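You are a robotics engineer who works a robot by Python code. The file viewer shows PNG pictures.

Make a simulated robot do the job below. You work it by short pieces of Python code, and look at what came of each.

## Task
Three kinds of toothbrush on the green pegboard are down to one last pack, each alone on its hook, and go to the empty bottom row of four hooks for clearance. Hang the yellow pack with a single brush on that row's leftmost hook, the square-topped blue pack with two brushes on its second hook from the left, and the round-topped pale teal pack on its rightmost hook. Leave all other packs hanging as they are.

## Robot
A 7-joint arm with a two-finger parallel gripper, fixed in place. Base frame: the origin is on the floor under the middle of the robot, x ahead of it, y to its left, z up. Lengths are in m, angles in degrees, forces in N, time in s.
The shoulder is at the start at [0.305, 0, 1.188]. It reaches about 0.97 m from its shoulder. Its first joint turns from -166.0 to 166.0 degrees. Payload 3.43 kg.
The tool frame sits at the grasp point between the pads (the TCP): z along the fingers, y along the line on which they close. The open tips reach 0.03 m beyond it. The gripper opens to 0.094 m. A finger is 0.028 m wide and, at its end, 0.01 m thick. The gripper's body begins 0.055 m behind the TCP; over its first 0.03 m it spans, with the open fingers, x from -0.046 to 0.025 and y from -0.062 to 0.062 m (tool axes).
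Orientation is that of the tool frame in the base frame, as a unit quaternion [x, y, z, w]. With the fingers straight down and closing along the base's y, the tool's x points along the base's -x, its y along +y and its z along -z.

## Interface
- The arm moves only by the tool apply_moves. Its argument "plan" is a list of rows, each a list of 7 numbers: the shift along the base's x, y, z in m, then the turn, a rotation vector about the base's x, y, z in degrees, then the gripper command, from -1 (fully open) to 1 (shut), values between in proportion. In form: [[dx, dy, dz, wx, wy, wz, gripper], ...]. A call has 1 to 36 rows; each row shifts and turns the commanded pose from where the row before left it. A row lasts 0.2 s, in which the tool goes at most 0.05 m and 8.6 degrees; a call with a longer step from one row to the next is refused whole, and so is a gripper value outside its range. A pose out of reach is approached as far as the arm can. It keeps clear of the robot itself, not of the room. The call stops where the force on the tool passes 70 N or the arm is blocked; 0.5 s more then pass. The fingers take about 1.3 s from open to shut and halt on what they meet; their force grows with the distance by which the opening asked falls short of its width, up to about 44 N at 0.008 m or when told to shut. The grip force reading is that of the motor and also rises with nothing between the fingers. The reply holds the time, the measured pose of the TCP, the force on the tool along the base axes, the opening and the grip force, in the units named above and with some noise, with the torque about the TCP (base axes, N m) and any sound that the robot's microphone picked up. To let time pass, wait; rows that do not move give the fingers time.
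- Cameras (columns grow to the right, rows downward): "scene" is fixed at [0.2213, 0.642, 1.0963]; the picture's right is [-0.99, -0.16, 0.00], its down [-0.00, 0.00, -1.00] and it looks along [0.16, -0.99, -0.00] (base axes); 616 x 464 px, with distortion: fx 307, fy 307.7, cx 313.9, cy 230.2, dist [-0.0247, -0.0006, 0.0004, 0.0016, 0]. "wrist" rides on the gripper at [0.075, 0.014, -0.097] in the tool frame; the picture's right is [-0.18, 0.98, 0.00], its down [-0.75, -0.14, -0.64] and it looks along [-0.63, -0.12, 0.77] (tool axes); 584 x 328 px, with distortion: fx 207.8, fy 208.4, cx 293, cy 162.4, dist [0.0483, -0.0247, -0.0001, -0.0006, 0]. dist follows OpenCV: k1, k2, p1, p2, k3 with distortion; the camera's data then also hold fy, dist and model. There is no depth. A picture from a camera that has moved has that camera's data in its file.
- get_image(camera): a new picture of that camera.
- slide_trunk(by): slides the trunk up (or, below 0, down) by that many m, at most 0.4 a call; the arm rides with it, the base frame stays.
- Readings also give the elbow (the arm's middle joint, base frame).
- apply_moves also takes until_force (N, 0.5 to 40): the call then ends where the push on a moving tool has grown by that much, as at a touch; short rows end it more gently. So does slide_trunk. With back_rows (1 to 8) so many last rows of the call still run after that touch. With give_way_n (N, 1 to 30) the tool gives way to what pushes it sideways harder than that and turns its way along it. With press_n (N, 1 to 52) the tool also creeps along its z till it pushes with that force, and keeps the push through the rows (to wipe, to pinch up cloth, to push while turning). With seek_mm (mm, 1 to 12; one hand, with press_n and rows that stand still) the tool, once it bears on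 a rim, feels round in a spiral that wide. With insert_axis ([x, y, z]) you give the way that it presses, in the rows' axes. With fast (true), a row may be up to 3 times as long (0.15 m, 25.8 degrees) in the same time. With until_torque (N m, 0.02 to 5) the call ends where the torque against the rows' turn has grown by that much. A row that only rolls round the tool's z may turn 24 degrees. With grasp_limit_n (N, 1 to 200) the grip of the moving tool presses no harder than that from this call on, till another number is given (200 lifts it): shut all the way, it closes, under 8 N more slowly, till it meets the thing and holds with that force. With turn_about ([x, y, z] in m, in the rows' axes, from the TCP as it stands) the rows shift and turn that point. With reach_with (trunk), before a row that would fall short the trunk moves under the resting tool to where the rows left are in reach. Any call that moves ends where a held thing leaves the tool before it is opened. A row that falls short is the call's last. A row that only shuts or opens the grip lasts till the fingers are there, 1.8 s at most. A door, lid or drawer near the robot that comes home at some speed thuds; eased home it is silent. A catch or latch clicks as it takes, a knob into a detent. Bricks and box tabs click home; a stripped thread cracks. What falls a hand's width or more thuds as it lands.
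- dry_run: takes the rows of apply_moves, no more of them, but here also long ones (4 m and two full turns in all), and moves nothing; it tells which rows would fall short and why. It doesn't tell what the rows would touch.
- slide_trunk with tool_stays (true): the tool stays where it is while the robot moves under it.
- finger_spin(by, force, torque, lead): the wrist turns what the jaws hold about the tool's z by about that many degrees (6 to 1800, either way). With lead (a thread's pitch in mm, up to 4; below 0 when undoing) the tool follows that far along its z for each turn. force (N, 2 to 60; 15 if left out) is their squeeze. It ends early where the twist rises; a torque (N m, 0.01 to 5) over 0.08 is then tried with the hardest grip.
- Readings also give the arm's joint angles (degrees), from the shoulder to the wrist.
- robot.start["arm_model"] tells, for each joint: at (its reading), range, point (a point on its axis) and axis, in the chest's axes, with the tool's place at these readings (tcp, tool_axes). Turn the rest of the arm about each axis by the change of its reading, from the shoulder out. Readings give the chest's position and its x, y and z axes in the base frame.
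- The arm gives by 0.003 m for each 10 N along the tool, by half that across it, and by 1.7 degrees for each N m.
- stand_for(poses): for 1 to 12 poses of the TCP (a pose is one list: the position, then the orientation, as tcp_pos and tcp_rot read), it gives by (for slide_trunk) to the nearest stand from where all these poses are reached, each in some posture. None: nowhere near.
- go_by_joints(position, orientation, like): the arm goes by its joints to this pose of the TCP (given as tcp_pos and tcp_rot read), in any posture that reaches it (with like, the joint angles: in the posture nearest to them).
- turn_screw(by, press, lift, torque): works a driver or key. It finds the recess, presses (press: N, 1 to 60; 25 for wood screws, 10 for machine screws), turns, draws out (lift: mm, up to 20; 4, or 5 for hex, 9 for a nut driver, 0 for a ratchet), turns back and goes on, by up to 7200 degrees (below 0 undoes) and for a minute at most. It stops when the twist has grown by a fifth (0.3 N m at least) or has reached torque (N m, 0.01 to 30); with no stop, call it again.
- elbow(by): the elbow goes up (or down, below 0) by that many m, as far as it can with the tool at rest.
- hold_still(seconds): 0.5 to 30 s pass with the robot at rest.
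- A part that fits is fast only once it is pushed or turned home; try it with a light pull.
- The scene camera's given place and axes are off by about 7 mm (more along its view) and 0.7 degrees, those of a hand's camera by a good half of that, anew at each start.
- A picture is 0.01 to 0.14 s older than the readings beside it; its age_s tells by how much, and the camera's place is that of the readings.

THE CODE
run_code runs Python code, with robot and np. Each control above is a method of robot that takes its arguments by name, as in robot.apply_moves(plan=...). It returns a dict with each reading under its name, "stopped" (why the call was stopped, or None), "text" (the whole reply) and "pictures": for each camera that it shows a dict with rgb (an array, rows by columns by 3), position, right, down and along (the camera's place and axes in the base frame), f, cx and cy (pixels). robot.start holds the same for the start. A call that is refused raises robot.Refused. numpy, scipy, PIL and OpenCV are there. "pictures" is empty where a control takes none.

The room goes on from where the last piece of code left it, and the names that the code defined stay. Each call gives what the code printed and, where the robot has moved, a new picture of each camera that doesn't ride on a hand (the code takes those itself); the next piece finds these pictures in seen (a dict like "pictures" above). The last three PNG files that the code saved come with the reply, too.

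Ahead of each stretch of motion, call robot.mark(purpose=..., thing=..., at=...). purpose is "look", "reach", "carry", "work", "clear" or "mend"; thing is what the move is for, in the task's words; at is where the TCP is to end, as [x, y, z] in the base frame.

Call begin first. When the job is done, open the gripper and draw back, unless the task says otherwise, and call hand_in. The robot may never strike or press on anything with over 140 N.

Request:
begin()

```text
The code runs in /workdir/runs/start0.
clock: 0.0
tcp_pos: [0.6682, 0.193, 1.2801]
tcp_rot: [0.0, 1.0, 0.0, -0.001]
ft_force: [0.4, 0.1, 0.6]
ft_torque: [0.05, 0.01, 0.0]
finger_gap: 0.0942
finger_force: 0.1
joint angles: [23.8, 105.8, -55.8, 108.7, -61.6, 115.2, -83.8]
elbow: [0.6684, -0.1226, 1.3192]
trunk travel left (down, up): [-0.303, 0.187]
chest position: [0.3068, 0.0009, 1.187]
chest axes: [[1.0, 0.0002, -0.0016], [-0.0002, 1.0, -0.0002], [0.0016, 0.0002, 1.0]]
at 0 s; pictures: scene
```

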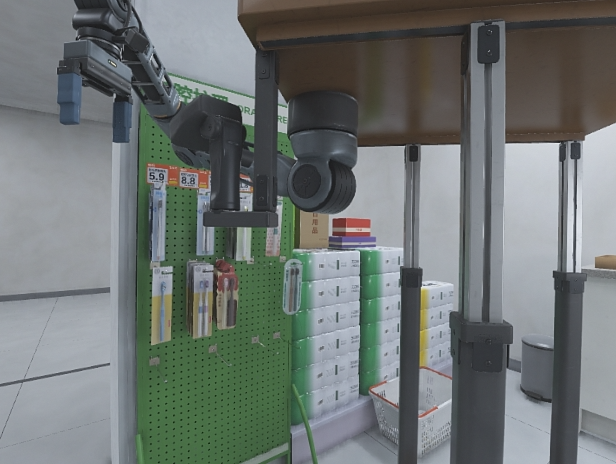

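```python
from PIL import Image
import cv2
print(robot.start.keys())
for k,v in robot.start.items():
    if k not in ('pictures',): print(k, v)
s=robot.get_image(camera='scene'); w=robot.get_image(camera='wrist')
for r in (s,w):
    for n,p in r['pictures'].items():
        print(n,{k:v for k,v in p.items() if k!='rgb'})
S0=s['pictures']['scene']; W0=w['pictures']['wrist']
Image.fromarray(S0['rgb'][130:400,120:330]).resize((840,1080),Image.LANCZOS).save('s.png')
Image.fromarray(W0['rgb']).resize((1168,656),Image.LANCZOS).save('w.png')
```

```text
dict_keys(['stopped', 'text', 'clock', 'tcp_pos', 'tcp_rot', 'ft_force', 'ft_torque', 'finger_gap', 'finger_force', 'joint angles', 'elbow', 'trunk travel left (down, up)', 'chest position', 'chest axes', 'pictures', 'arm_model'])
stopped None
text clock: 0.0
tcp_pos: [0.6682, 0.193, 1.2801]
tcp_rot: [0.0, 1.0, 0.0, -0.001]
ft_force: [0.4, 0.1, 0.6]
ft_torque: [0.05, 0.01, 0.0]
finger_gap: 0.0942
finger_force: 0.1
joint angles: [23.8, 105.8, -55.8, 108.7, -61.6, 115.2, -83.8]
elbow: [0.6684, -0.1226, 1.3192]
trunk travel left (down, up): [-0.303, 0.187]
chest position: [0.3068, 0.0009, 1.187]
chest axes: [[1.0, 0.0002, -0.0016], [-0.0002, 1.0, -0.0002], [0.0016, 0.0002, 1.0]]
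clock 0.0
tcp_pos [0.6682, 0.193, 1.2801]
tcp_rot [0.0, 1.0, 0.0, -0.001]
ft_force [0.4, 0.1, 0.6]
ft_torque [0.05, 0.01, 0.0]
finger_gap 0.0942
finger_force 0.1
joint angles [23.8, 105.8, -55.8, 108.7, -61.6, 115.2, -83.8]
elbow [0.6684, -0.1226, 1.3192]
trunk travel left (down, up) [-0.303, 0.187]
chest position [0.3068, 0.0009, 1.187]
chest axes [[1.0, 0.0002, -0.0016], [-0.0002, 1.0, -0.0002], [0.0016, 0.0002, 1.0]]
arm_model {'at': [23.81, 105.76, -55.84, 108.71, -61.63, 115.15, -83.82], 'range': [[-164.0, 164.0], [-84.0, 124.0], [-147.0, 147.0], [2.0, 147.0], [-164.0, 164.0], [-115.0, 115.0], [-172.0, 172.0]], 'point': [[-0.002, -0.0002, 0.1013], [-0.0019, -0.0002, 0.0013], [0.1045, -0.0472, 0.0343], [0.3602, -0.1248, 0.1324], [0.3838, -0.0261, 0.1978], [0.3598, 0.1925, 0.301], [0.3599, 0.1925, 0.231]], 'axis': [[0.0016, 0.0002, -1.0], [-0.4038, -0.9149, -0.0008], [0.88, -0.3886, 0.2729], [-0.4336, -0.4231, 0.7956], [-0.0989, 0.8999, 0.4247], [-0.9941, -0.1082, -0.0022], [0.0022, -0.0001, -1.0]], 'slides': [False, False, False, False, False, False, False], 'tcp': [0.3602, 0.1925, 0.096], 'tool_axes': [[-1.0, -0.0006, -0.0022], [-0.0006, 1.0, -0.0001], [0.0022, -0.0001, -1.0]]}
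scene {'position': array([0.2213, 0.642 , 1.0963]), 'right': array([-0.9871, -0.1602,  0.    ]), 'down': array([-3.e-04,  2.e-03, -1.e+00]), 'along': array([ 0.1602, -0.9871, -0.002 ]), 'f': 307.0, 'cx': 313.9, 'cy': 230.2, 'fy': 307.7, 'dist': array([-0.0247, -0.0006,  0.0004,  0.0016,  0.    ]), 'model': 'radial', 'age_s': 0.115}
wrist {'position': array([0.594 , 0.2067, 1.3762]), 'right': array([0.1832, 0.9831, 0.001 ]), 'down': array([ 0.7549, -0.1413,  0.6404]), 'along': array([ 0.6298, -0.1166, -0.7681]), 'f': 207.8, 'cx': 293.0, 'cy': 162.4, 'fy': 208.4, 'dist': array([ 0.0483, -0.0247, -0.0001, -0.0006,  0.    ]), 'model': 'radial', 'age_s': 0.126}
at 0 s; pictures: s.png, w.png
```

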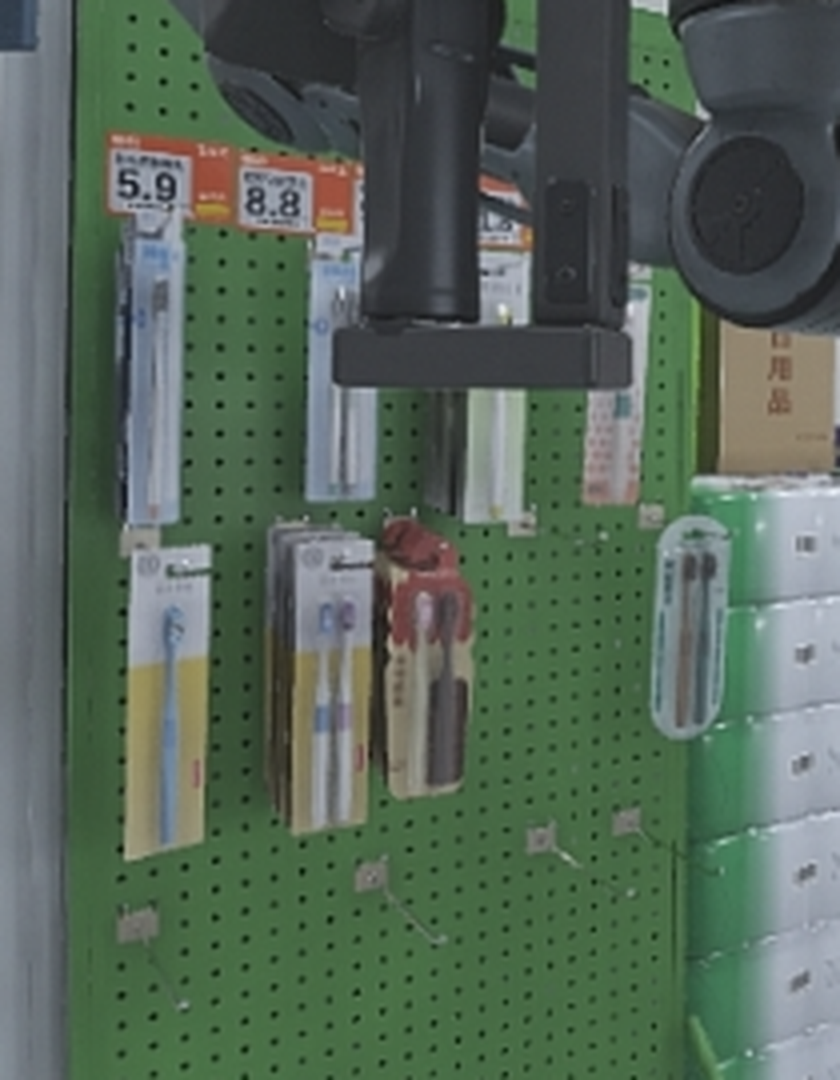

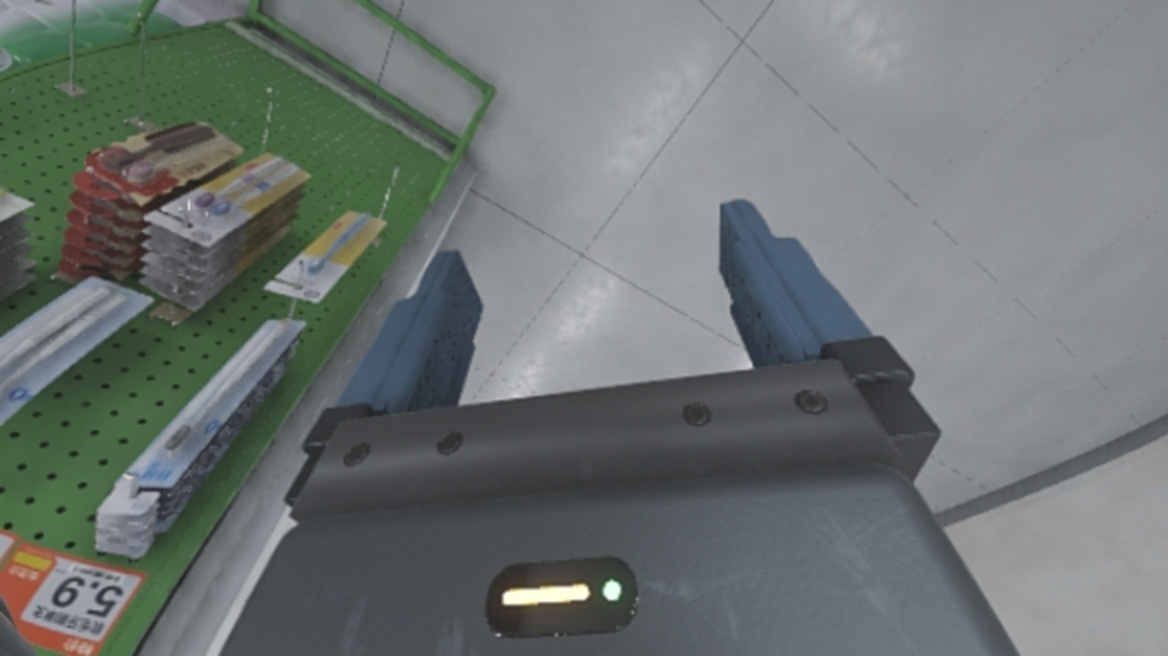

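```python
from scipy.spatial.transform import Rotation as R
from scipy.optimize import least_squares
from PIL import ImageDraw
def grab(cam,n=6):
    ps=[robot.get_image(camera=cam) for _ in range(n)]
    p=dict(ps[-1]['pictures'][cam])
    p['rgb']=np.clip(np.mean([q['pictures'][cam]['rgb'].astype(float) for q in ps],0)+.5,0,255).astype(np.uint8)
    for k in ('position','right','down','along'):
        p[k]=np.mean([q['pictures'][cam][k] for q in ps],0)
    p['reply']={k:v for k,v in ps[-1].items() if k!='pictures'}
    return p
def Kof(p): return np.array([[p['f'],0,p['cx']],[0,p['fy'],p['cy']],[0,0,1]])
def Rof(p): return np.array([p['right'],p['down'],p['along']]).T
def ray(p,uv):
    n=cv2.undistortPointsIter(np.array([[uv]],float),Kof(p),np.array(p['dist']),None,None,(3,100,1e-9))[0,0]
    d=Rof(p)@np.array([n[0],n[1],1]); return np.array(p['position']),d/np.linalg.norm(d)
def proj(p,X):
    X=np.atleast_2d(X).astype(float)
    c=(X-p['position'])@Rof(p)
    return cv2.projectPoints(c,np.zeros(3),np.zeros(3),Kof(p),np.array(p['dist']))[0][:,0].squeeze()
def tri(*obs):
    A=np.zeros((3,3));b=np.zeros(3)
    for p,uv in obs:
        o,d=ray(p,uv);M=np.eye(3)-np.outer(d,d);A+=M;b+=M@o
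    X=np.linalg.solve(A,b)
    r=least_squares(lambda X:np.concatenate([proj(p,X)-uv for p,uv in obs]),X)
    return r.x,np.round(r.fun,1)
def crop(p,x0,y0,x1,y1,k,name,pts=None,step=10,gain=1.0):
    a=np.clip(p['rgb'][y0:y1,x0:x1].astype(float)*gain,0,255).astype(np.uint8)
    im=Image.fromarray(a).resize((a.shape[1]*k,a.shape[0]*k),Image.BICUBIC)
    d=ImageDraw.Draw(im)
    for x in range(-(-x0//step)*step,x1,step):
        X=(x-x0+.5)*k; d.line([X,0,X,8],fill=(255,255,0)); d.text((X+2,8),str(x),fill=(255,255,0))
    for y in range(-(-y0//step)*step,y1,step):
        Y=(y-y0+.5)*k; d.line([0,Y,8,Y],fill=(255,255,0)); d.text((10,Y-5),str(y),fill=(255,255,0))
    if pts is not None:
        for u,v in np.atleast_2d(pts):
            X=(u-x0+.5)*k;Y=(v-y0+.5)*k; d.ellipse([X-3,Y-3,X+3,Y+3],outline=(255,0,255))
    im.save(name)
S0=grab('scene');W0=grab('wrist')
print(S0['reply'])
crop(S0,130,250,310,400,6,'s.png')
crop(W0,0,0,240,200,5,'w.png')
crop(S0,130,150,310,290,6,'s2.png')
```

```text
{'stopped': None, 'text': 'taken', 'taken': ''}
at 0 s; pictures: s.png, w.png, s2.png
```

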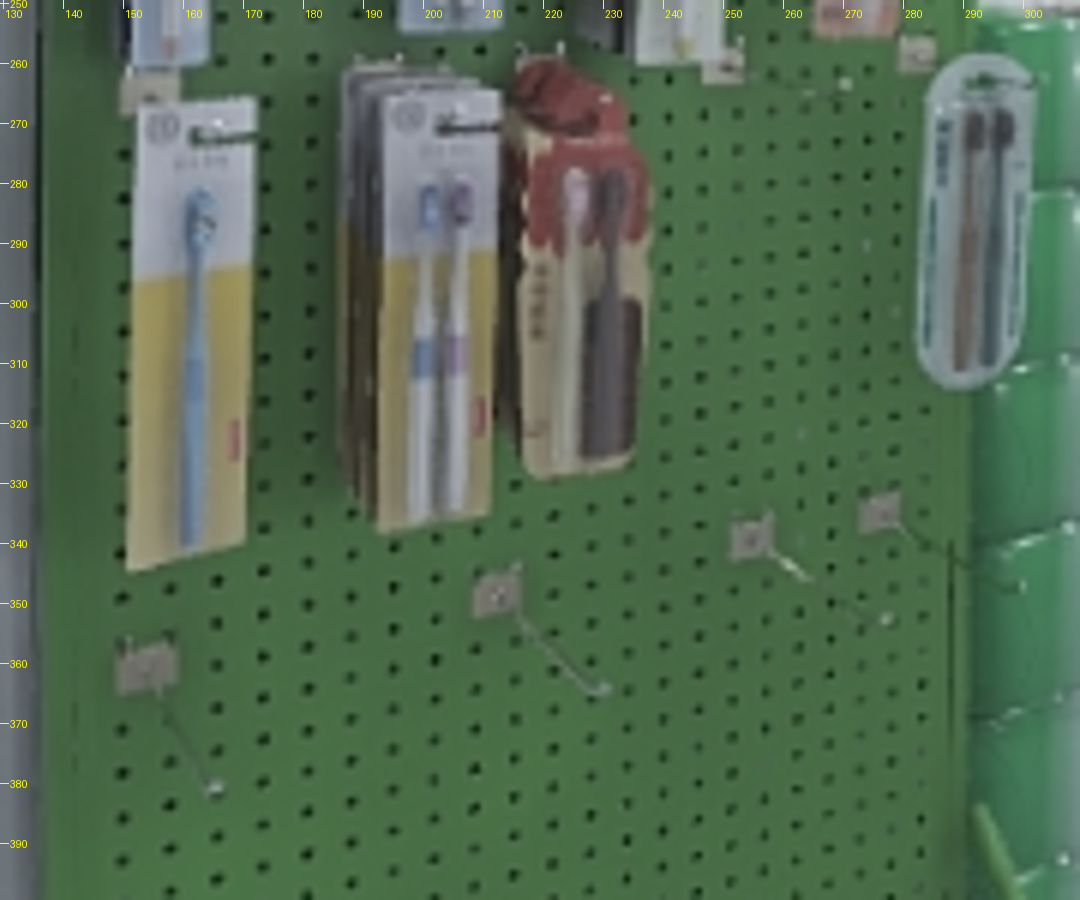

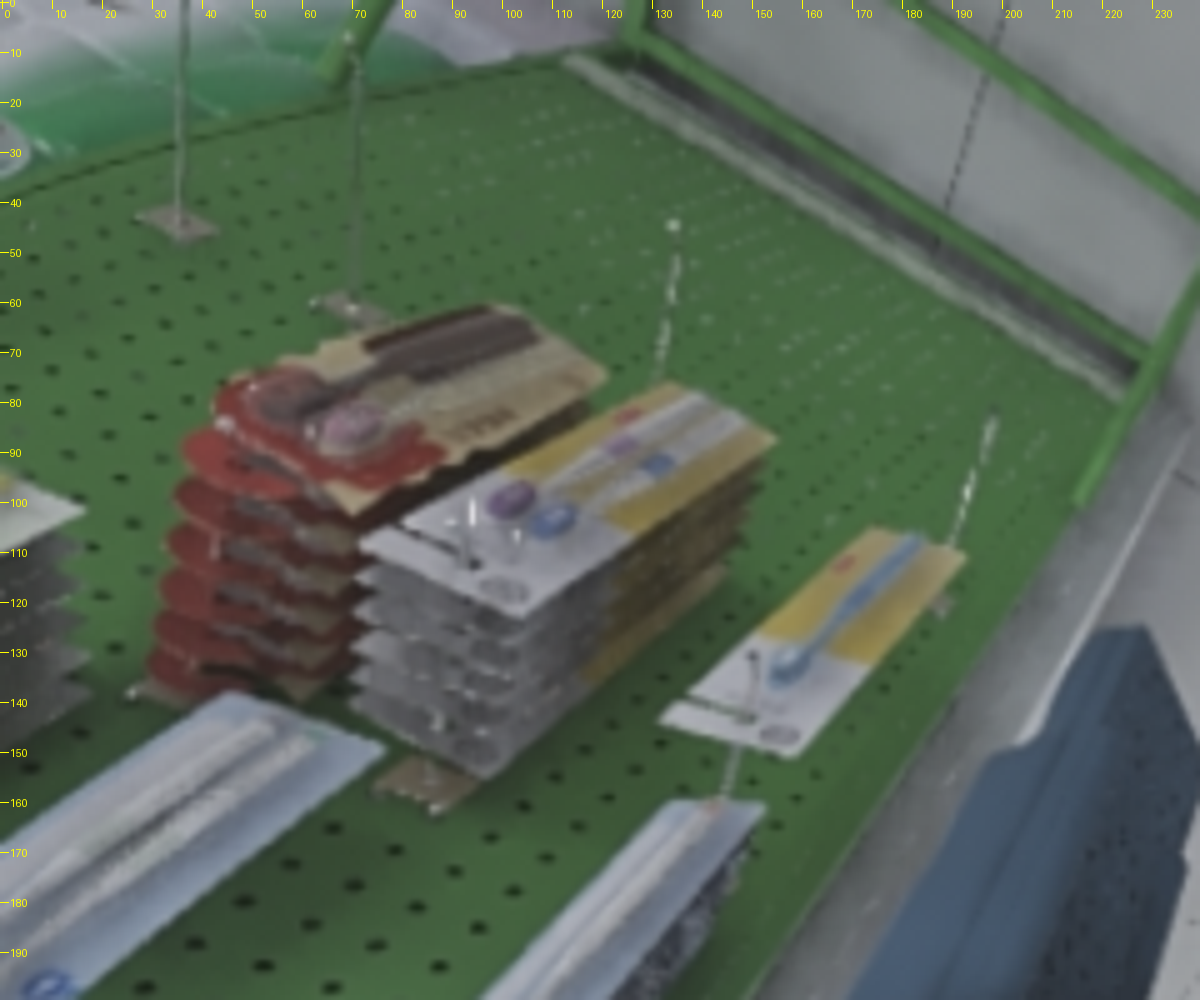

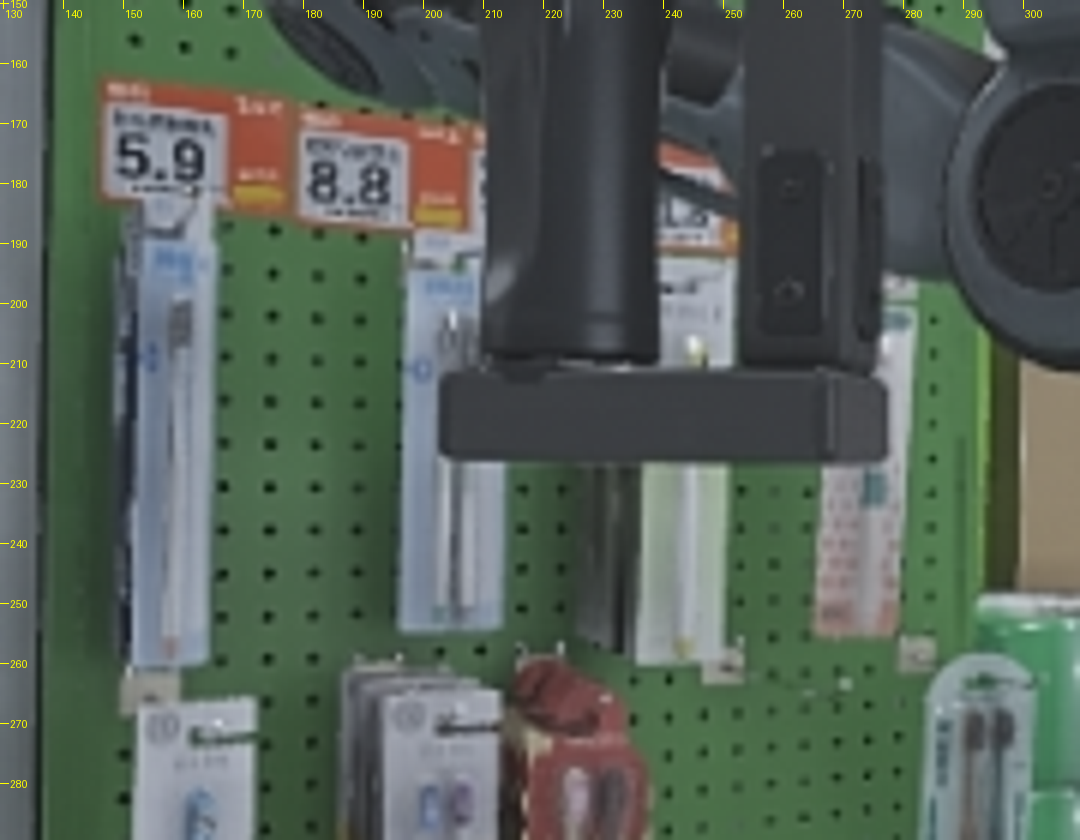

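```python
np.set_printoptions(precision=4,suppress=True)
P={'yTL':((152.3,267.8),(158.5,150.8)),'yTR':((172.2,265.4),(131.3,143.6)),'yBL':((150.5,344.7),(192.7,110.2)),'yBR':((170.3,339.7),(173.7,105)),
'y2TL':((193.2,265.4),(104.3,122.7)),'y2TR':((212.8,264),(71.3,108.3)),'y2BL':((192,338.3),(155,87)),'y2BR':((211,335),(133.5,75.5)),
'bBL':((195.8,254.8),(76.5,149.3)),'bBR':((213,254),(45.5,137.3)),
'b1BL':((151.5,260.5),(152.5,160.3)),'b1BR':((164.2,260),(133.3,159.6)),
'h1tip':((165.3,380.7),(198,83.5)),'h2tip':((230,364.2),(134,44.5)),'h3tip':((277,352.5),(69,7)),'h3b':((254.6,339.3),(70,61.5)),'h4b':((276,335),(35.5,44))}
X0={}
for k,(a,b) in P.items():
    X0[k],e=tri((S0,a),(W0,b));print(k,X0[k],e)
```

```text
yTL [ 0.8228 -0.1497  0.9864] [-0.  0. -0. -0.]
yTR [ 0.7922 -0.1948  0.9883] [-0.8  0.2 -0.5 -0.3]
yBL [ 0.8324 -0.1565  0.7609] [ 1.1 -0.1  1.   0.6]
yBR [ 0.8051 -0.2075  0.7594] [ 0.3 -0.1  0.3  0.2]
y2TL [ 0.7366 -0.2159  0.9865] [-1.2  0.3 -0.6 -0.3]
y2TR [ 0.6967 -0.2573  0.9856] [-2.   0.8 -0.9 -0.5]
y2BL [ 0.7448 -0.2295  0.7602] [ 0.5 -0.1  0.3  0.2]
y2BR [ 0.7047 -0.2708  0.7587] [-0.1  0.  -0.  -0. ]
bBL [ 0.7723 -0.2924  1.0121] [-0.9  0.3 -0.4 -0.2]
bBR [ 0.7346 -0.3329  1.0108] [-1.6  0.7 -0.7 -0.3]
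b1BL [ 0.833  -0.1601  1.0062] [ 0. -0.  0.  0.]
b1BR [ 0.8246 -0.2039  1.0033] [-0.6  0.1 -0.3 -0.2]
h1tip [ 0.7835 -0.1514  0.6616] [ 0.6 -0.1  0.5  0.3]
h2tip [ 0.6429 -0.2818  0.6652] [ 0.6 -0.2  0.4  0.2]
h3tip [ 0.5243 -0.4023  0.6624] [-0.3  0.2 -0.2 -0.1]
h3b [ 0.647  -0.5121  0.6634] [-0.1  0.1 -0.1 -0. ]
h4b [ 0.5803 -0.5823  0.6603] [-0.3  0.1 -0.1 -0.1]
at 0 s; pictures: none, as the robot has not moved
```

```python
from scipy import ndimage as ndi
def holes(p,box,sig=0.9,th=4):
    g=p['rgb'].astype(float); G=g[...,1]
    bg=np.stack([ndi.median_filter(g[...,i],int(sig*8)|1) for i in range(3)],-1)
    green=(bg[...,1]>bg[...,0]*1.25)&(bg[...,1]>bg[...,2]*1.25)
    green=ndi.binary_erosion(green,iterations=2)
    D=ndi.gaussian_filter(bg[...,1]-G,sig)
    m=(D==ndi.maximum_filter(D,5))&(D>th)&green
    out=[]
    for y,x in zip(*np.nonzero(m)):
        if box[0]<x<box[2] and box[1]<y<box[3]:
            dx=(D[y,x+1]-D[y,x-1])/(2*(2*D[y,x]-D[y,x+1]-D[y,x-1]));dy=(D[y+1,x]-D[y-1,x])/(2*(2*D[y,x]-D[y+1,x]-D[y-1,x]))
            out.append((x+dx,y+dy))
    return np.array(out)
hs=holes(S0,(145,90,286,455),0.7,7); hw=holes(W0,(2,30,165,270),1.0,8)
print(len(hs),len(hw))
def onplane(p,uv,P0,n):
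    o,d=ray(p,uv);return o+d*((P0-o)@n)/(d@n)
def gridscan(p,h,P0,angs=np.arange(38,54,.1)):
    res=[]
    rays=np.array([ray(p,q)[1] for q in h]);o=p['position']
    for a in angs:
        n=np.array([np.cos(np.radians(a)),-np.sin(np.radians(a)),0]);u=np.array([n[1],-n[0],0])
        X=o+rays*(((P0-o)@n)/(rays@n))[:,None]
        ps=np.arange(.022,.028,.00002)
        su=np.abs(np.exp(2j*np.pi*(X@u)[None]/ps[:,None]).mean(1));sz=np.abs(np.exp(2j*np.pi*X[:,2][None]/ps[:,None]).mean(1))
        res.append((su.max()+sz.max(),(su+sz).max(),a,ps[su.argmax()],ps[sz.argmax()]))
    res=np.array(res);return res[res[:,0].argmax()],res[res[:,1].argmax()]
np.set_printoptions(precision=5)
print(gridscan(S0,hs,X0['h3b']));print(gridscan(W0,hw,X0['h3b']))
crop(S0,130,150,310,400,4,'s.png',hs);crop(W0,0,0,240,280,4,'w.png',hw)
```

```text
558 97
(array([ 1.51856,  1.50877, 45.5    ,  0.02394,  0.02408]), array([ 1.51778,  1.50991, 45.4    ,  0.02396,  0.02408]))
(array([ 1.92481,  1.92451, 44.9    ,  0.02356,  0.02358]), array([ 1.92473,  1.92452, 44.8    ,  0.02358,  0.0236 ]))
at 0 s; pictures: s.png, w.png
```

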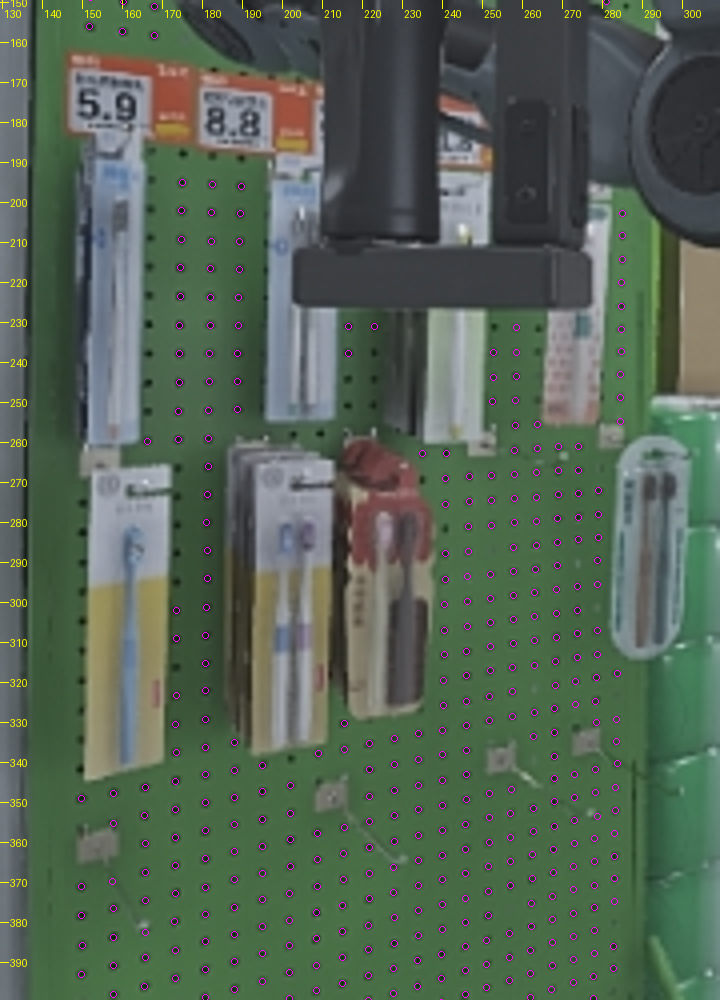

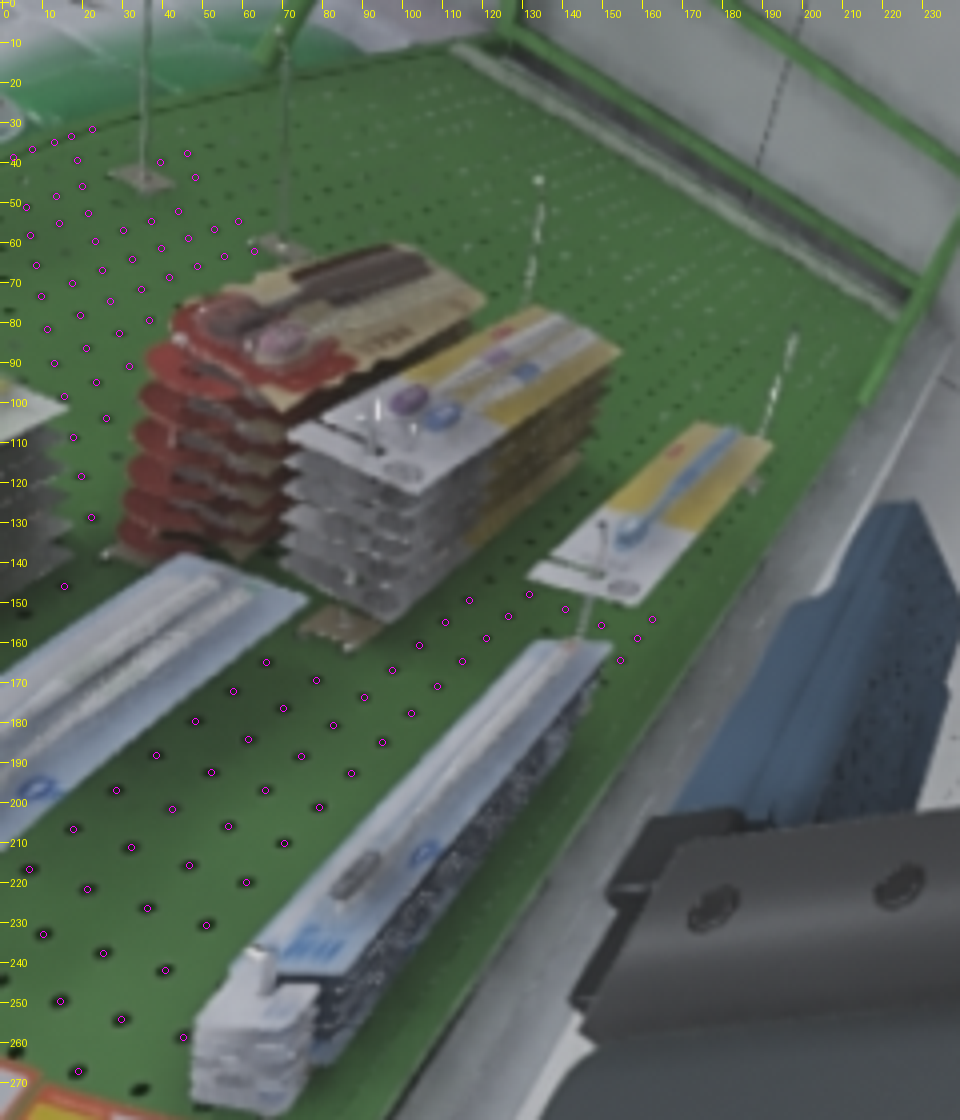

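```python
np.set_printoptions(precision=4,suppress=True)
ang=np.radians(45.0)
N=np.array([np.cos(ang),-np.sin(ang),0]);U=np.array([N[1],-N[0],0]);Z=np.array([0,0,1.])
def B(u,d,z): return u*U+d*N+z*Z
def toB(X): X=np.array(X);return np.stack([X@U,X@N,X@Z],-1)
for k in X0: print(k,toB(X0[k]))
AM=robot.start['arm_model']
def fk(q,chest=None):
    chest=np.array(robot.start['chest position']) if chest is None else np.array(chest)
    Rm=np.eye(3);t=np.zeros(3);pts=[]
    for i in range(7):
        p=np.array(AM['point'][i]);a=np.array(AM['axis'][i]);a=a/np.linalg.norm(a)
        pts.append(Rm@p+t)
        Ri=R.from_rotvec(a*np.radians(q[i]-AM['at'][i])).as_matrix()
        t=t+Rm@(p-Ri@p);Rm=Rm@Ri
    return Rm@np.array(AM['tcp'])+t+chest,Rm@np.array(AM['tool_axes']).T,np.array(pts)+chest
RG=np.array([Z,U,N]).T
rng=np.array(AM['range'])
def ik(p,Rt,q0,chest=None,w=1e-4):
    def f(q):
        a,b,_=fk(q,chest)
        return np.r_[a-p,0.3*R.from_matrix(b@Rt.T).as_rotvec(),w*np.radians(q-q0)]
    r=least_squares(f,np.clip(q0,rng[:,0]+.01,rng[:,1]-.01),bounds=(rng[:,0],rng[:,1]))
    return r.x,np.linalg.norm(r.fun[:6])
st=robot.start
print('tcp',toB(st['tcp_pos']),'elbow',toB(st['elbow']),'shoulder',toB(st['chest position']))
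def rowto(p,Rt,p0,R0,g=-1):
    return list(np.array(p)-p0)+list(np.degrees(R.from_matrix(Rt@R0.T).as_rotvec()))+[g]
R0=R.from_quat(st['tcp_rot']).as_matrix();p0=np.array(st['tcp_pos'])
for Rt in (RG,np.array([-Z,-U,N]).T):
    row=rowto(B(-.449,.56,.96),Rt,p0,R0);print(np.round(row,3))
    r=robot.dry_run(plan=[row]);print(r)
    sols=[]
    rs=np.random.RandomState(0)
    for i in range(25):
        q,e=ik(B(-.449,.68,.94),Rt,rs.uniform(rng[:,0],rng[:,1]))
        if e<1e-3: print(np.round(q),toB(fk(q)[2][3]))
```

```text
yTL [-0.476   0.6877  0.9864]
yTR [-0.4224  0.6979  0.9883]
yBL [-0.4779  0.6993  0.7609]
yBR [-0.4226  0.7161  0.7594]
y2TL [-0.3682  0.6735  0.9865]
y2TR [-0.3107  0.6746  0.9856]
y2BL [-0.3644  0.689   0.7602]
y2BR [-0.3068  0.6898  0.7587]
bBL [-0.3394  0.7528  1.0121]
bBR [-0.284   0.7549  1.0108]
b1BL [-0.4758  0.7022  1.0062]
b1BR [-0.4389  0.7272  1.0033]
h1tip [-0.4469  0.6611  0.6616]
h2tip [-0.2554  0.6539  0.6652]
h3tip [-0.0863  0.6552  0.6624]
h3b [-0.0953  0.8196  0.6634]
h4b [0.0014 0.8221 0.6603]
tcp [-0.609   0.336   1.2801] elbow [-0.3859  0.5593  1.3192] shoulder [-0.2176  0.2163  1.187 ]
[   0.045   -0.271   -0.32  -100.725   41.722  100.927   -1.   ]
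{'stopped': None, 'text': "would fall short: row 1 (row 1: the arm would meet the robot's body; short by 0.3 m and 106.0 degrees; another posture of the arm reaches the last pose; with reach_with the robot looks for a place from which the rows are in reach)", 'would fall short': "row 1 (row 1: the arm would meet the robot's body; short by 0.3 m and 106.0 degrees; another posture of the arm reaches the last pose; with reach_with the robot looks for a place from which the rows are in reach)", 'pictures': {}}
[  -5.   -2.    8.  124.  -59.  -51. -133.] [-0.2315  0.2351  0.7843]
[106. -42. -72. 124. -15. -15. 155.] [-0.4644  0.1206  0.8829]
[-118.  -76.   57.  124.  157.  115.  110.] [-0.1353  0.5935  1.0691]
[  42.   -3.  -38.  124.  -59.  -49. -134.] [-0.2412  0.2266  0.7845]
[  6.  -2.  -3. 124. 121.  51.  47.] [-0.2335  0.2333  0.7843]
[   9.   -2.   -6.  124.  -59.  -51. -133.] [-0.234   0.2329  0.7843]
[ -13.   -2.   15.  124.  -59.  -51. -133.] [-0.2301  0.2364  0.7843]
[  29.   -2.  -25.  124.  -59.  -50. -134.] [-0.2378  0.2295  0.7844]
[-118.  -76.   57.  124.  -23. -115.  -70.] [-0.1353  0.5934  1.069 ]
[  11.   -2.   -8.  124.  -59.  -51. -133.] [-0.2344  0.2325  0.7843]
[ 130.  -84.  -51.  124. -121.   46. -130.] [-0.6155  0.2139  1.1222]
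[ 130.  -84.  -51.  124. -121.   46. -130.] [-0.6155  0.2139  1.1222]
[  4.  -2.  -1. 124. 121.  51.  47.] [-0.2331  0.2337  0.7843]
[115. -61. -65. 124.  43. -22.  84.] [-0.5519  0.1328  0.9778]
[ 35.  -2. -31. 124. 121.  50.  46.] [-0.2391  0.2283  0.7844]
[ -93.  -28.   76.  124.  -55.  -77. -114.] [-0.1223  0.3753  0.8286]
[-43.  -3.  44. 124. 121.  53.  48.] [-0.2227  0.2432  0.7846]
[ 101.  -32.  -75.  124.  -43.  -22. -171.] [-0.4067  0.1322  0.8409]
[-32. 100. 146. 124.  57. -69.  34.] [-0.603   0.3269  1.2289]
[-115.    4.  121.  124.  -59.  -47. -136.] [-0.2518  0.2177  0.7851]
[-32. 100. 146. 124.  57. -69.  34.] [-0.6037  0.325   1.2275]
[ 110.  -51.  -69.  124. -164.   15.  -62.] [-0.5058  0.1207  0.9218]
[  0.045  -0.271  -0.32  -35.221 -85.03  -35.15   -1.   ]
{'stopped': None, 'text': 'would fall short: row 1 (row 1: joint 4 at its end (1 is at the shoulder); short by 0.196 m and 45.0 degrees; another posture of the arm reaches the last pose; with reach_with the robot looks for a place from which the rows are in reach)', 'would fall short': 'row 1 (row 1: joint 4 at its end (1 is at the shoulder); short by 0.196 m and 45.0 degrees; another posture of the arm reaches the last pose; with reach_with the robot looks for a place from which the rows are in reach)', 'pictures': {}}
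[-74.  43. 108. 124. -15. -15. -26.] [-0.465   0.1205  0.8834]
[  75.   53. -112.  124.  -43.  -99.   85.] [-0.0909  0.5037  0.9336]
[113. -56. -67. 124.  34. -18. -84.] [-0.533   0.1259  0.9527]
[  5.  -2.  -2. 124. -59. -51.  47.] [-0.2333  0.2334  0.7843]
[-10.  -2.  13. 124. -59. -51.  47.] [-0.2305  0.236   0.7843]
[ 32.  -2. -28. 124. -59. -50.  46.] [-0.2385  0.2289  0.7844]
[ 130.  -84.  -51.  124.   59.  -46. -130.] [-0.6155  0.2139  1.1222]
[   8.   -2.   -4.  124.  121.   51. -133.] [-0.2337  0.2331  0.7843]
[-74.  42. 108. 124. 164.  15. 156.] [-0.4632  0.1207  0.882 ]
[106. -42. -72. 124. 161.  16. 159.] [-0.4597  0.1211  0.879 ]
[ 34.  -2. -30. 124. -59. -50.  46.] [-0.2391  0.2284  0.7844]
[ -48.   -3.   49.  124.  121.   53. -131.] [-0.2209  0.2449  0.7847]
[  88.  -12.  -76.  124.  122.   39. -143.] [-0.2967  0.1847  0.7928]
[-67.  56. 113. 124.  32. -18. -82.] [-0.5302  0.1251  0.9494]
[-81. -12.  76. 124. -58. -62.  55.] [-0.1778  0.2912  0.7926]
[ -50.   83.  129.  124.   59.  -46. -129.] [-0.6148  0.2112  1.1189]
[ 35.  -2. -31. 124. -59. -50.  46.] [-0.2394  0.2281  0.7844]
at 0 s; pictures: scene
```

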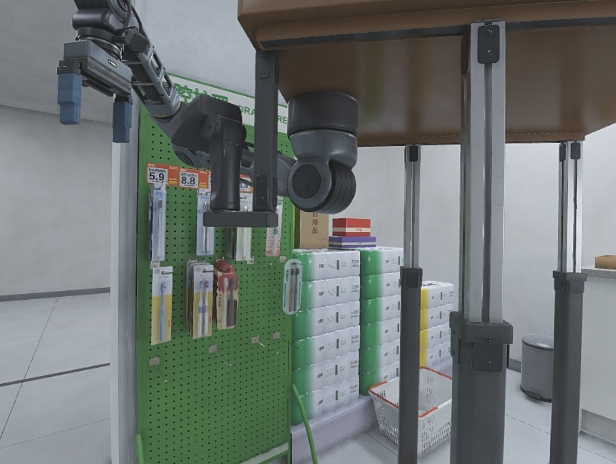

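```python
q0=np.array(st['joint angles'])
def pathinfo(q0,q1,chest=None,show=False):
    a=fk(q0,chest)[0];b=fk(q1,chest)[0];dev=0;dm=np.zeros(3);zmin=9
    for t in np.linspace(0,1,21):
        p,Rt,pts=fk(q0+(q1-q0)*t,chest)
        s=np.clip((p-a)@(b-a)/((b-a)@(b-a)),0,1);dev=max(dev,np.linalg.norm(p-a-s*(b-a)));zmin=min(zmin,p[2])
        dm=np.maximum(dm,[pts[3]@N,pts[5]@N,(p+.03*Rt[:,2])@N])
        if show and round(t*20)%2==0: print(round(t,2),'el',toB(pts[3]),'wr',toB(pts[5]),'tcp',toB(p))
    return round(dev,3),dm,round(zmin,3)
pt=B(-.455,.55,1.02)
for seed in ([24,0,-20,130,-60,-50,-130],[60,-15,-50,130,-60,-50,-130],[90,-25,-65,130,-50,-30,-150],[-20,-10,20,130,-60,-60,-120],[24,0,-20,130,120,50,46],[60,20,-80,130,-50,-90,-100],[80,40,-100,130,-40,-100,-90]):
    q,e=ik(pt,RG,np.array(seed,float))
    print(np.round(q),round(e,4),toB(fk(q)[2][3]),pathinfo(q0,q))
q,e=ik(pt,RG,np.array([60,-15,-50,130,-60,-50,-130.]));pathinfo(q0,q,show=True)
```

```text
[  16.   -6.  -30.  143.  -68.  -68. -142.] 0.0 [-0.2284  0.1963  0.7842] (np.float64(0.137), array([0.5761, 0.4187, 0.5873]), np.float64(1.02))
[  52.  -13.  -62.  143.  -68.  -59. -146.] 0.0 [-0.2605  0.1471  0.7918] (np.float64(0.11), array([0.5938, 0.4676, 0.5889]), np.float64(1.02))
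[  75.  -35.  -71.  143.  -63.  -35. -161.] 0.0 [-0.3612  0.0411  0.8529] (np.float64(0.115), array([0.5994, 0.5079, 0.586 ]), np.float64(1.02))
[ -28.   -6.   11.  143.  -68.  -72. -141.] 0.0 [-0.2137  0.2226  0.7836] (np.float64(0.214), array([0.5614, 0.3777, 0.5806]), np.float64(1.02))
[ 16.  -6. -30. 143. 112.  68.  37.] 0.0 [-0.2284  0.1962  0.7842] (np.float64(0.202), array([0.5761, 0.4189, 0.5912]), np.float64(1.02))
[  73.   33. -108.  143.  -62. -104. -126.] 0.0 [-0.1506  0.415   0.8425] (np.float64(0.141), array([0.6106, 0.4662, 0.5896]), np.float64(1.02))
[  68.   42. -109.  143.  -57. -114. -120.] 0.0 [-0.148   0.4704  0.8817] (np.float64(0.142), array([0.6109, 0.4507, 0.5892]), np.float64(1.02))
0.0 el [-0.384   0.5591  1.3197] wr [-0.6079  0.3344  1.4884] tcp [-0.6082  0.3348  1.2834]
0.1 el [-0.3729  0.585   1.2379] wr [-0.6111  0.3888  1.4219] tcp [-0.6369  0.3127  1.2333]
0.2 el [-0.3549  0.5938  1.154 ] wr [-0.6046  0.4291  1.3531] tcp [-0.6604  0.2911  1.2121]
0.3 el [-0.3326  0.5847  1.0715] wr [-0.5907  0.4549  1.2852] tcp [-0.6785  0.2833  1.2155]
0.4 el [-0.3088  0.5579  0.9942] wr [-0.5718  0.4666  1.2214] tcp [-0.6885  0.2986  1.2331]
0.5 el [-0.2862  0.5146  0.9252] wr [-0.5502  0.4655  1.164 ] tcp [-0.6864  0.3394  1.2508]
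0.6 el [-0.2671  0.4568  0.8676] wr [-0.5278  0.4535  1.115 ] tcp [-0.6682  0.4003  1.2546]
0.7 el [-0.2539  0.3873  0.824 ] wr [-0.5062  0.4328  1.0757] tcp [-0.6321  0.4686  1.2335]
0.8 el [-0.2479  0.3099  0.7961] wr [-0.4866  0.4061  1.0468] tcp [-0.5799  0.5271  1.1835]
0.9 el [-0.2501  0.2284  0.7852] wr [-0.4695  0.376   1.0284] tcp [-0.5178  0.5585  1.1084]
1.0 el [-0.2605  0.1471  0.7918] wr [-0.4551  0.345   1.02  ] tcp [-0.455  0.55   1.02 ]
at 0 s; pictures: none, as the robot has not moved
```

```python
pt=B(-.452,.56,1.0)
q,e=ik(pt,RG,np.array([10,-5,-18,140,-65,-65,-140.]));print(q,pathinfo(q0,q))
quatG=R.from_matrix(RG).as_quat()
robot.mark(purpose='reach',thing='yellow pack with a single brush',at=list(pt))
last=robot.go_by_joints(position=list(pt),orientation=list(quatG),like=list(q))
print(last['text'])
views={'W0':W0};W0['tcp']=np.array(st['tcp_pos']);W0['rot']=np.array(st['tcp_rot'])
def look(name,n=6,save=True):
    p=grab('wrist',n);p['tcp']=np.array(last['tcp_pos']);p['rot']=np.array(last['tcp_rot']);views[name]=p
    if save: crop(p,0,0,584,328,2,'w.png',step=20)
    return p
W1=look('W1')
```

```text
[   7.3078   -7.9355  -19.9928  140.5586  -68.0897  -65.241  -138.8388] (np.float64(0.145), array([0.5724, 0.4213, 0.5973]), np.float64(1.0))
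Traceback (most recent call last):
  File "code7", line 5, in <module>
    last=robot.go_by_joints(position=list(pt),orientation=list(quatG),like=list(q))
Refused: it found no way there; nothing moved
at 0 s; pictures: scene
```

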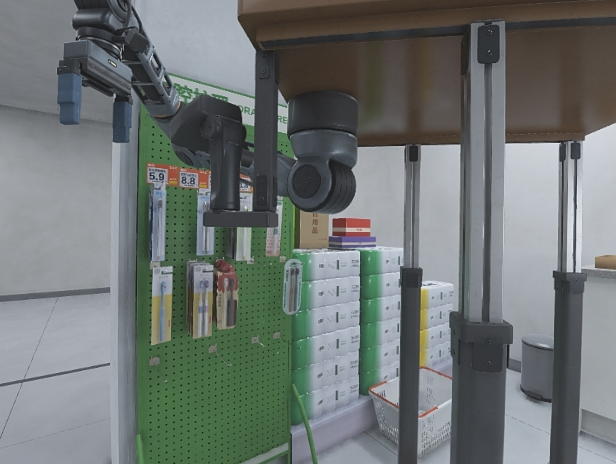

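```python
views={'W0':W0};W0['tcp']=np.array(st['tcp_pos']);W0['rot']=np.array(st['tcp_rot'])
def look(name,n=6,save=True):
    p=grab('wrist',n);p['tcp']=np.array(last['tcp_pos']);p['rot']=np.array(last['tcp_rot']);views[name]=p
    if save: crop(p,0,0,584,328,2,'w.png',step=20)
    return p
def RP(pitch): return R.from_rotvec(U*np.radians(pitch)).as_matrix()@RG   # + = fingers up
def Q(Rm): return [float(x) for x in R.from_matrix(Rm).as_quat()]
print(RP(10)[:,2])
for b,pi in [((-.452,.56,1.0),0),((-.452,.56,.96),0),((-.452,.60,1.0),0),((-.452,.60,.94),0),((-.452,.69,.94),0),((-.45,.60,.63),0),((-.45,.72,.63),0),((-.312,.61,1.18),0),((-.312,.61,1.16),15),((-.312,.75,1.18),0),((-.26,.6,.63),0),((0.01,.6,.94),0),((0,.6,.63),0),((0,.72,.63),0)]:
    r=robot.stand_for(poses=[list(B(*b))+Q(RP(pi))]);print(b,pi,r['text'])
```

```text
[ 0.6964 -0.6964  0.1736]
(-0.452, 0.56, 1.0) 0 by: 0.0
(-0.452, 0.56, 0.96) 0 by: 0.0
(-0.452, 0.6, 1.0) 0 by: 0.0
(-0.452, 0.6, 0.94) 0 by: 0.0
(-0.452, 0.69, 0.94) 0 by: 0.0
(-0.45, 0.6, 0.63) 0 by: -0.1
(-0.45, 0.72, 0.63) 0 by: -0.1
(-0.312, 0.61, 1.18) 0 by: -0.3
(-0.312, 0.61, 1.16) 15 by: -0.3
(-0.312, 0.75, 1.18) 0 by: 0.0
(-0.26, 0.6, 0.63) 0 by: 0.0
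(0.01, 0.6, 0.94) 0 by: 0.0
(0, 0.6, 0.63) 0 by: -0.1
(0, 0.72, 0.63) 0 by: -0.1
at 0 s; pictures: scene
```

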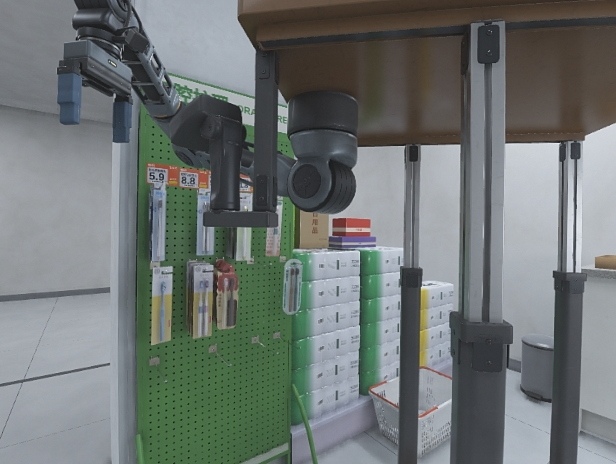

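```python
from scipy.spatial.transform import Slerp
def rows_from(poses,p0,R0,g):
    rows=[];gs=np.broadcast_to(g,len(poses))
    for (p,Rt),gg in zip(poses,gs):
        rows.append([float(x) for x in rowto(p,Rt,p0,R0,gg)]);p0,R0=np.array(p),Rt
    return rows
def simq(poses,q,chest=None,show=True):
    for i,(p,Rt) in enumerate(poses):
        q,e=ik(p,Rt,q,chest,w=3e-3)
        if show and (i%3==2 or i==len(poses)-1): print(i,np.round(q),round(e,3),'el',toB(fk(q,chest)[2][3]),'tcp',toB(p))
    return q
def mkpath(p0,R0,p1,R1,n,fp=lambda t:t,fr=lambda t:t,bulge=np.zeros(3)):
    sl=Slerp([0,1],R.from_matrix([R0,R1]))
    return [(p0+(p1-p0)*fp(t)+4*t*(1-t)*bulge,sl(np.clip(fr(t),0,1)).as_matrix()) for t in np.linspace(0,1,n+1)[1:]]
pt=B(-.452,.57,.98)
cands={}
cands['a']=mkpath(p0,R0,pt,RG,28,fp=lambda t:1-(1-t)**1.6,fr=lambda t:t**1.4)
cands['b']=mkpath(p0,R0,pt,RG,28,fp=lambda t:1-(1-t)**1.6,fr=lambda t:t**1.4,bulge=B(-.03,-.06,-.05))
cands['c']=mkpath(p0,R0,pt,RG,24,bulge=B(-.06,-.04,-.1))
q1,e=ik(pt,RG,np.array([10,-5,-18,140,-65,-65,-140.]))
off=p0-fk(q0)[0]
cands['j']=[(fk(q0+(q1-q0)*t)[0]+off*(1-t),fk(q0+(q1-q0)*t)[1]) for t in np.linspace(0,1,31)[1:]]
for k,c in cands.items():
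    print(k,robot.dry_run(plan=rows_from(c,p0,R0,-1))['text']);simq(c,q0)
```

```text
a would fall short: row 26, 27, 28 (row 26: joint 3, 6 at its end (1 is at the shoulder); short by 0.006 m and 7.0 degrees; another posture of the arm reaches the last pose; with reach_with the robot looks for a place from which the rows are in reach)
2 [ 30. 102. -61. 114. -63. 115. -92.] 0.0 el [-0.3478  0.583   1.2937] tcp [-0.5829  0.3748  1.2303]
5 [  35.  103.  -68.  117.  -65.  115. -104.] 0.0 el [-0.3171  0.5933  1.2911] tcp [-0.5587  0.4109  1.184 ]
8 [  38.  105.  -78.  120.  -69.  115. -117.] 0.0 el [-0.2998  0.595   1.3002] tcp [-0.5364  0.4442  1.1414]
11 [  38.  108.  -88.  122.  -74.  115. -129.] 0.0 el [-0.2985  0.5912  1.3132] tcp [-0.5161  0.4744  1.1026]
14 [  36.  111. -100.  124.  -82.  115. -141.] 0.0 el [-0.3117  0.5842  1.3242] tcp [-0.498   0.5014  1.0679]
17 [  32.  113. -112.  127.  -91.  115. -150.] 0.0 el [-0.3362  0.5744  1.3307] tcp [-0.4822  0.5249  1.0378]
20 [  26.  114. -126.  130. -102.  115. -158.] 0.0 el [-0.3697  0.5609  1.3321] tcp [-0.4691  0.5445  1.0127]
23 [  18.  115. -142.  133. -113.  115. -165.] 0.0 el [-0.4115  0.5407  1.3284] tcp [-0.459   0.5596  0.9933]
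26 [  15.  116. -147.  139. -122.  115. -172.] 0.051 el [-0.4204  0.5317  1.3362] tcp [-0.4528  0.5689  0.9815]
27 [  14.  117. -147.  142. -122.  115. -172.] 0.082 el [-0.427   0.5233  1.3444] tcp [-0.452  0.57   0.98 ]
b would fall short: row 25, 26, 27, 28 (row 25: joint 3, 6 at its end (1 is at the shoulder); short by 0.003 m and 2.0 degrees; another posture of the arm reaches the last pose; with reach_with the robot looks for a place from which the rows are in reach)
2 [ 26. 100. -61. 116. -65. 115. -88.] 0.0 el [-0.3747  0.5772  1.2751] tcp [-0.5944  0.3519  1.2112]
5 [ 28.  98. -70. 119. -68. 115. -96.] 0.0 el [-0.3641  0.5855  1.2573] tcp [-0.5789  0.3705  1.1504]
8 [  29.   99.  -80.  121.  -71.  115. -107.] 0.0 el [-0.3597  0.5873  1.2566] tcp [-0.5626  0.3918  1.0977]
11 [  29.  101.  -92.  122.  -76.  115. -118.] 0.0 el [-0.3656  0.5831  1.2662] tcp [-0.5455  0.4157  1.0536]
14 [  26.  104. -104.  123.  -81.  115. -130.] 0.0 el [-0.3813  0.5732  1.2795] tcp [-0.5278  0.4418  1.0182]
17 [  21.  107. -117.  125.  -88.  115. -141.] 0.0 el [-0.4036  0.5587  1.2912] tcp [-0.5098  0.4698  0.9919]
20 [  16.  109. -130.  127.  -97.  115. -151.] 0.0 el [-0.4281  0.5415  1.2995] tcp [-0.4916  0.4995  0.9752]
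23 [  11.  111. -144.  131. -108.  115. -160.] 0.0 el [-0.4516  0.5228  1.3053] tcp [-0.4737  0.5302  0.9688]
26 [  14.  115. -147.  138. -121.  115. -172.] 0.051 el [-0.4286  0.529   1.3301] tcp [-0.4569  0.5606  0.9746]
27 [  14.  117. -147.  142. -122.  115. -172.] 0.082 el [-0.427   0.5233  1.3444] tcp [-0.452  0.57   0.98 ]
c would fall short: row 21, 22, 23, 24 (row 21: joint 3, 6 at its end (1 is at the shoulder); short by 0.006 m and 2.0 degrees; another posture of the arm reaches the last pose; with reach_with the robot looks for a place from which the rows are in reach)
2 [ 22. 105. -71. 110. -63. 115. -98.] 0.0 el [-0.3981  0.556   1.3087] tcp [-0.6156  0.3478  1.1988]
5 [  19.  107.  -85.  110.  -67.  115. -113.] 0.0 el [-0.4178  0.5441  1.3103] tcp [-0.6147  0.3645  1.1301]
8 [  15.  109.  -99.  111.  -71.  115. -127.] 0.0 el [-0.4411  0.5275  1.3133] tcp [-0.6064  0.3863  1.0738]
11 [  11.  110. -113.  113.  -78.  115. -139.] 0.0 el [-0.4626  0.5109  1.3133] tcp [-0.5905  0.413   1.03  ]
14 [   7.  111. -125.  117.  -86.  115. -150.] 0.0 el [-0.4779  0.4984  1.3108] tcp [-0.5671  0.4448  0.9988]
17 [   5.  111. -136.  123.  -96.  115. -158.] 0.0 el [-0.4853  0.4923  1.3089] tcp [-0.5362  0.4815  0.98  ]
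20 [   6.  112. -147.  131. -110.  115. -167.] 0.009 el [-0.4764  0.4989  1.3128] tcp [-0.4979  0.5233  0.9738]
23 [  14.  117. -147.  142. -122.  115. -172.] 0.082 el [-0.427   0.5233  1.3444] tcp [-0.452  0.57   0.98 ]
j every row is in reach
2 [ 21.  92. -51. 112. -64. 100. -88.] 0.0 el [-0.4073  0.5695  1.229 ] tcp [-0.6425  0.2811  1.261 ]
5 [ 18.  79. -45. 115. -66.  84. -92.] 0.0 el [-0.4237  0.5594  1.1415] tcp [-0.6652  0.2379  1.2758]
8 [ 15.  67. -39. 117. -68.  68. -97.] 0.0 el [-0.4313  0.5328  1.0595] tcp [-0.6786  0.224   1.3118]
11 [  11.   55.  -33.  120.  -70.   52. -101.] 0.0 el [-0.429   0.494   0.9865] tcp [-0.6843  0.248   1.35  ]
14 [   8.   44.  -27.  123.  -73.   34. -104.] 0.0 el [-0.4156  0.4482  0.9243] tcp [-0.6827  0.3073  1.3698]
17 [   5.   34.  -22.  126.  -77.   15. -106.] 0.0 el [-0.3897  0.4016  0.8738] tcp [-0.6716  0.3892  1.3553]
20 [ -20.   23.    9.  129. -116.    7.  -76.] 0.0 el [-0.3864  0.301   0.8313] tcp [-0.6466  0.4745  1.2998]
23 [ -71.   28.   70.  132. -145.   10.  -60.] 0.0 el [-0.4126  0.1623  0.8384] tcp [-0.603   0.5427  1.208 ]
26 [ -87.   45.  100.  135. -156.   12.  -62.] 0.0 el [-0.4486  0.0574  0.8969] tcp [-0.5379  0.5774  1.0944]
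29 [ -88.   61.  119.  138. -164.   12.  -66.] 0.0 el [-0.4903  0.0078  0.9747] tcp [-0.452  0.57   0.98 ]
at 0 s; pictures: scene
```

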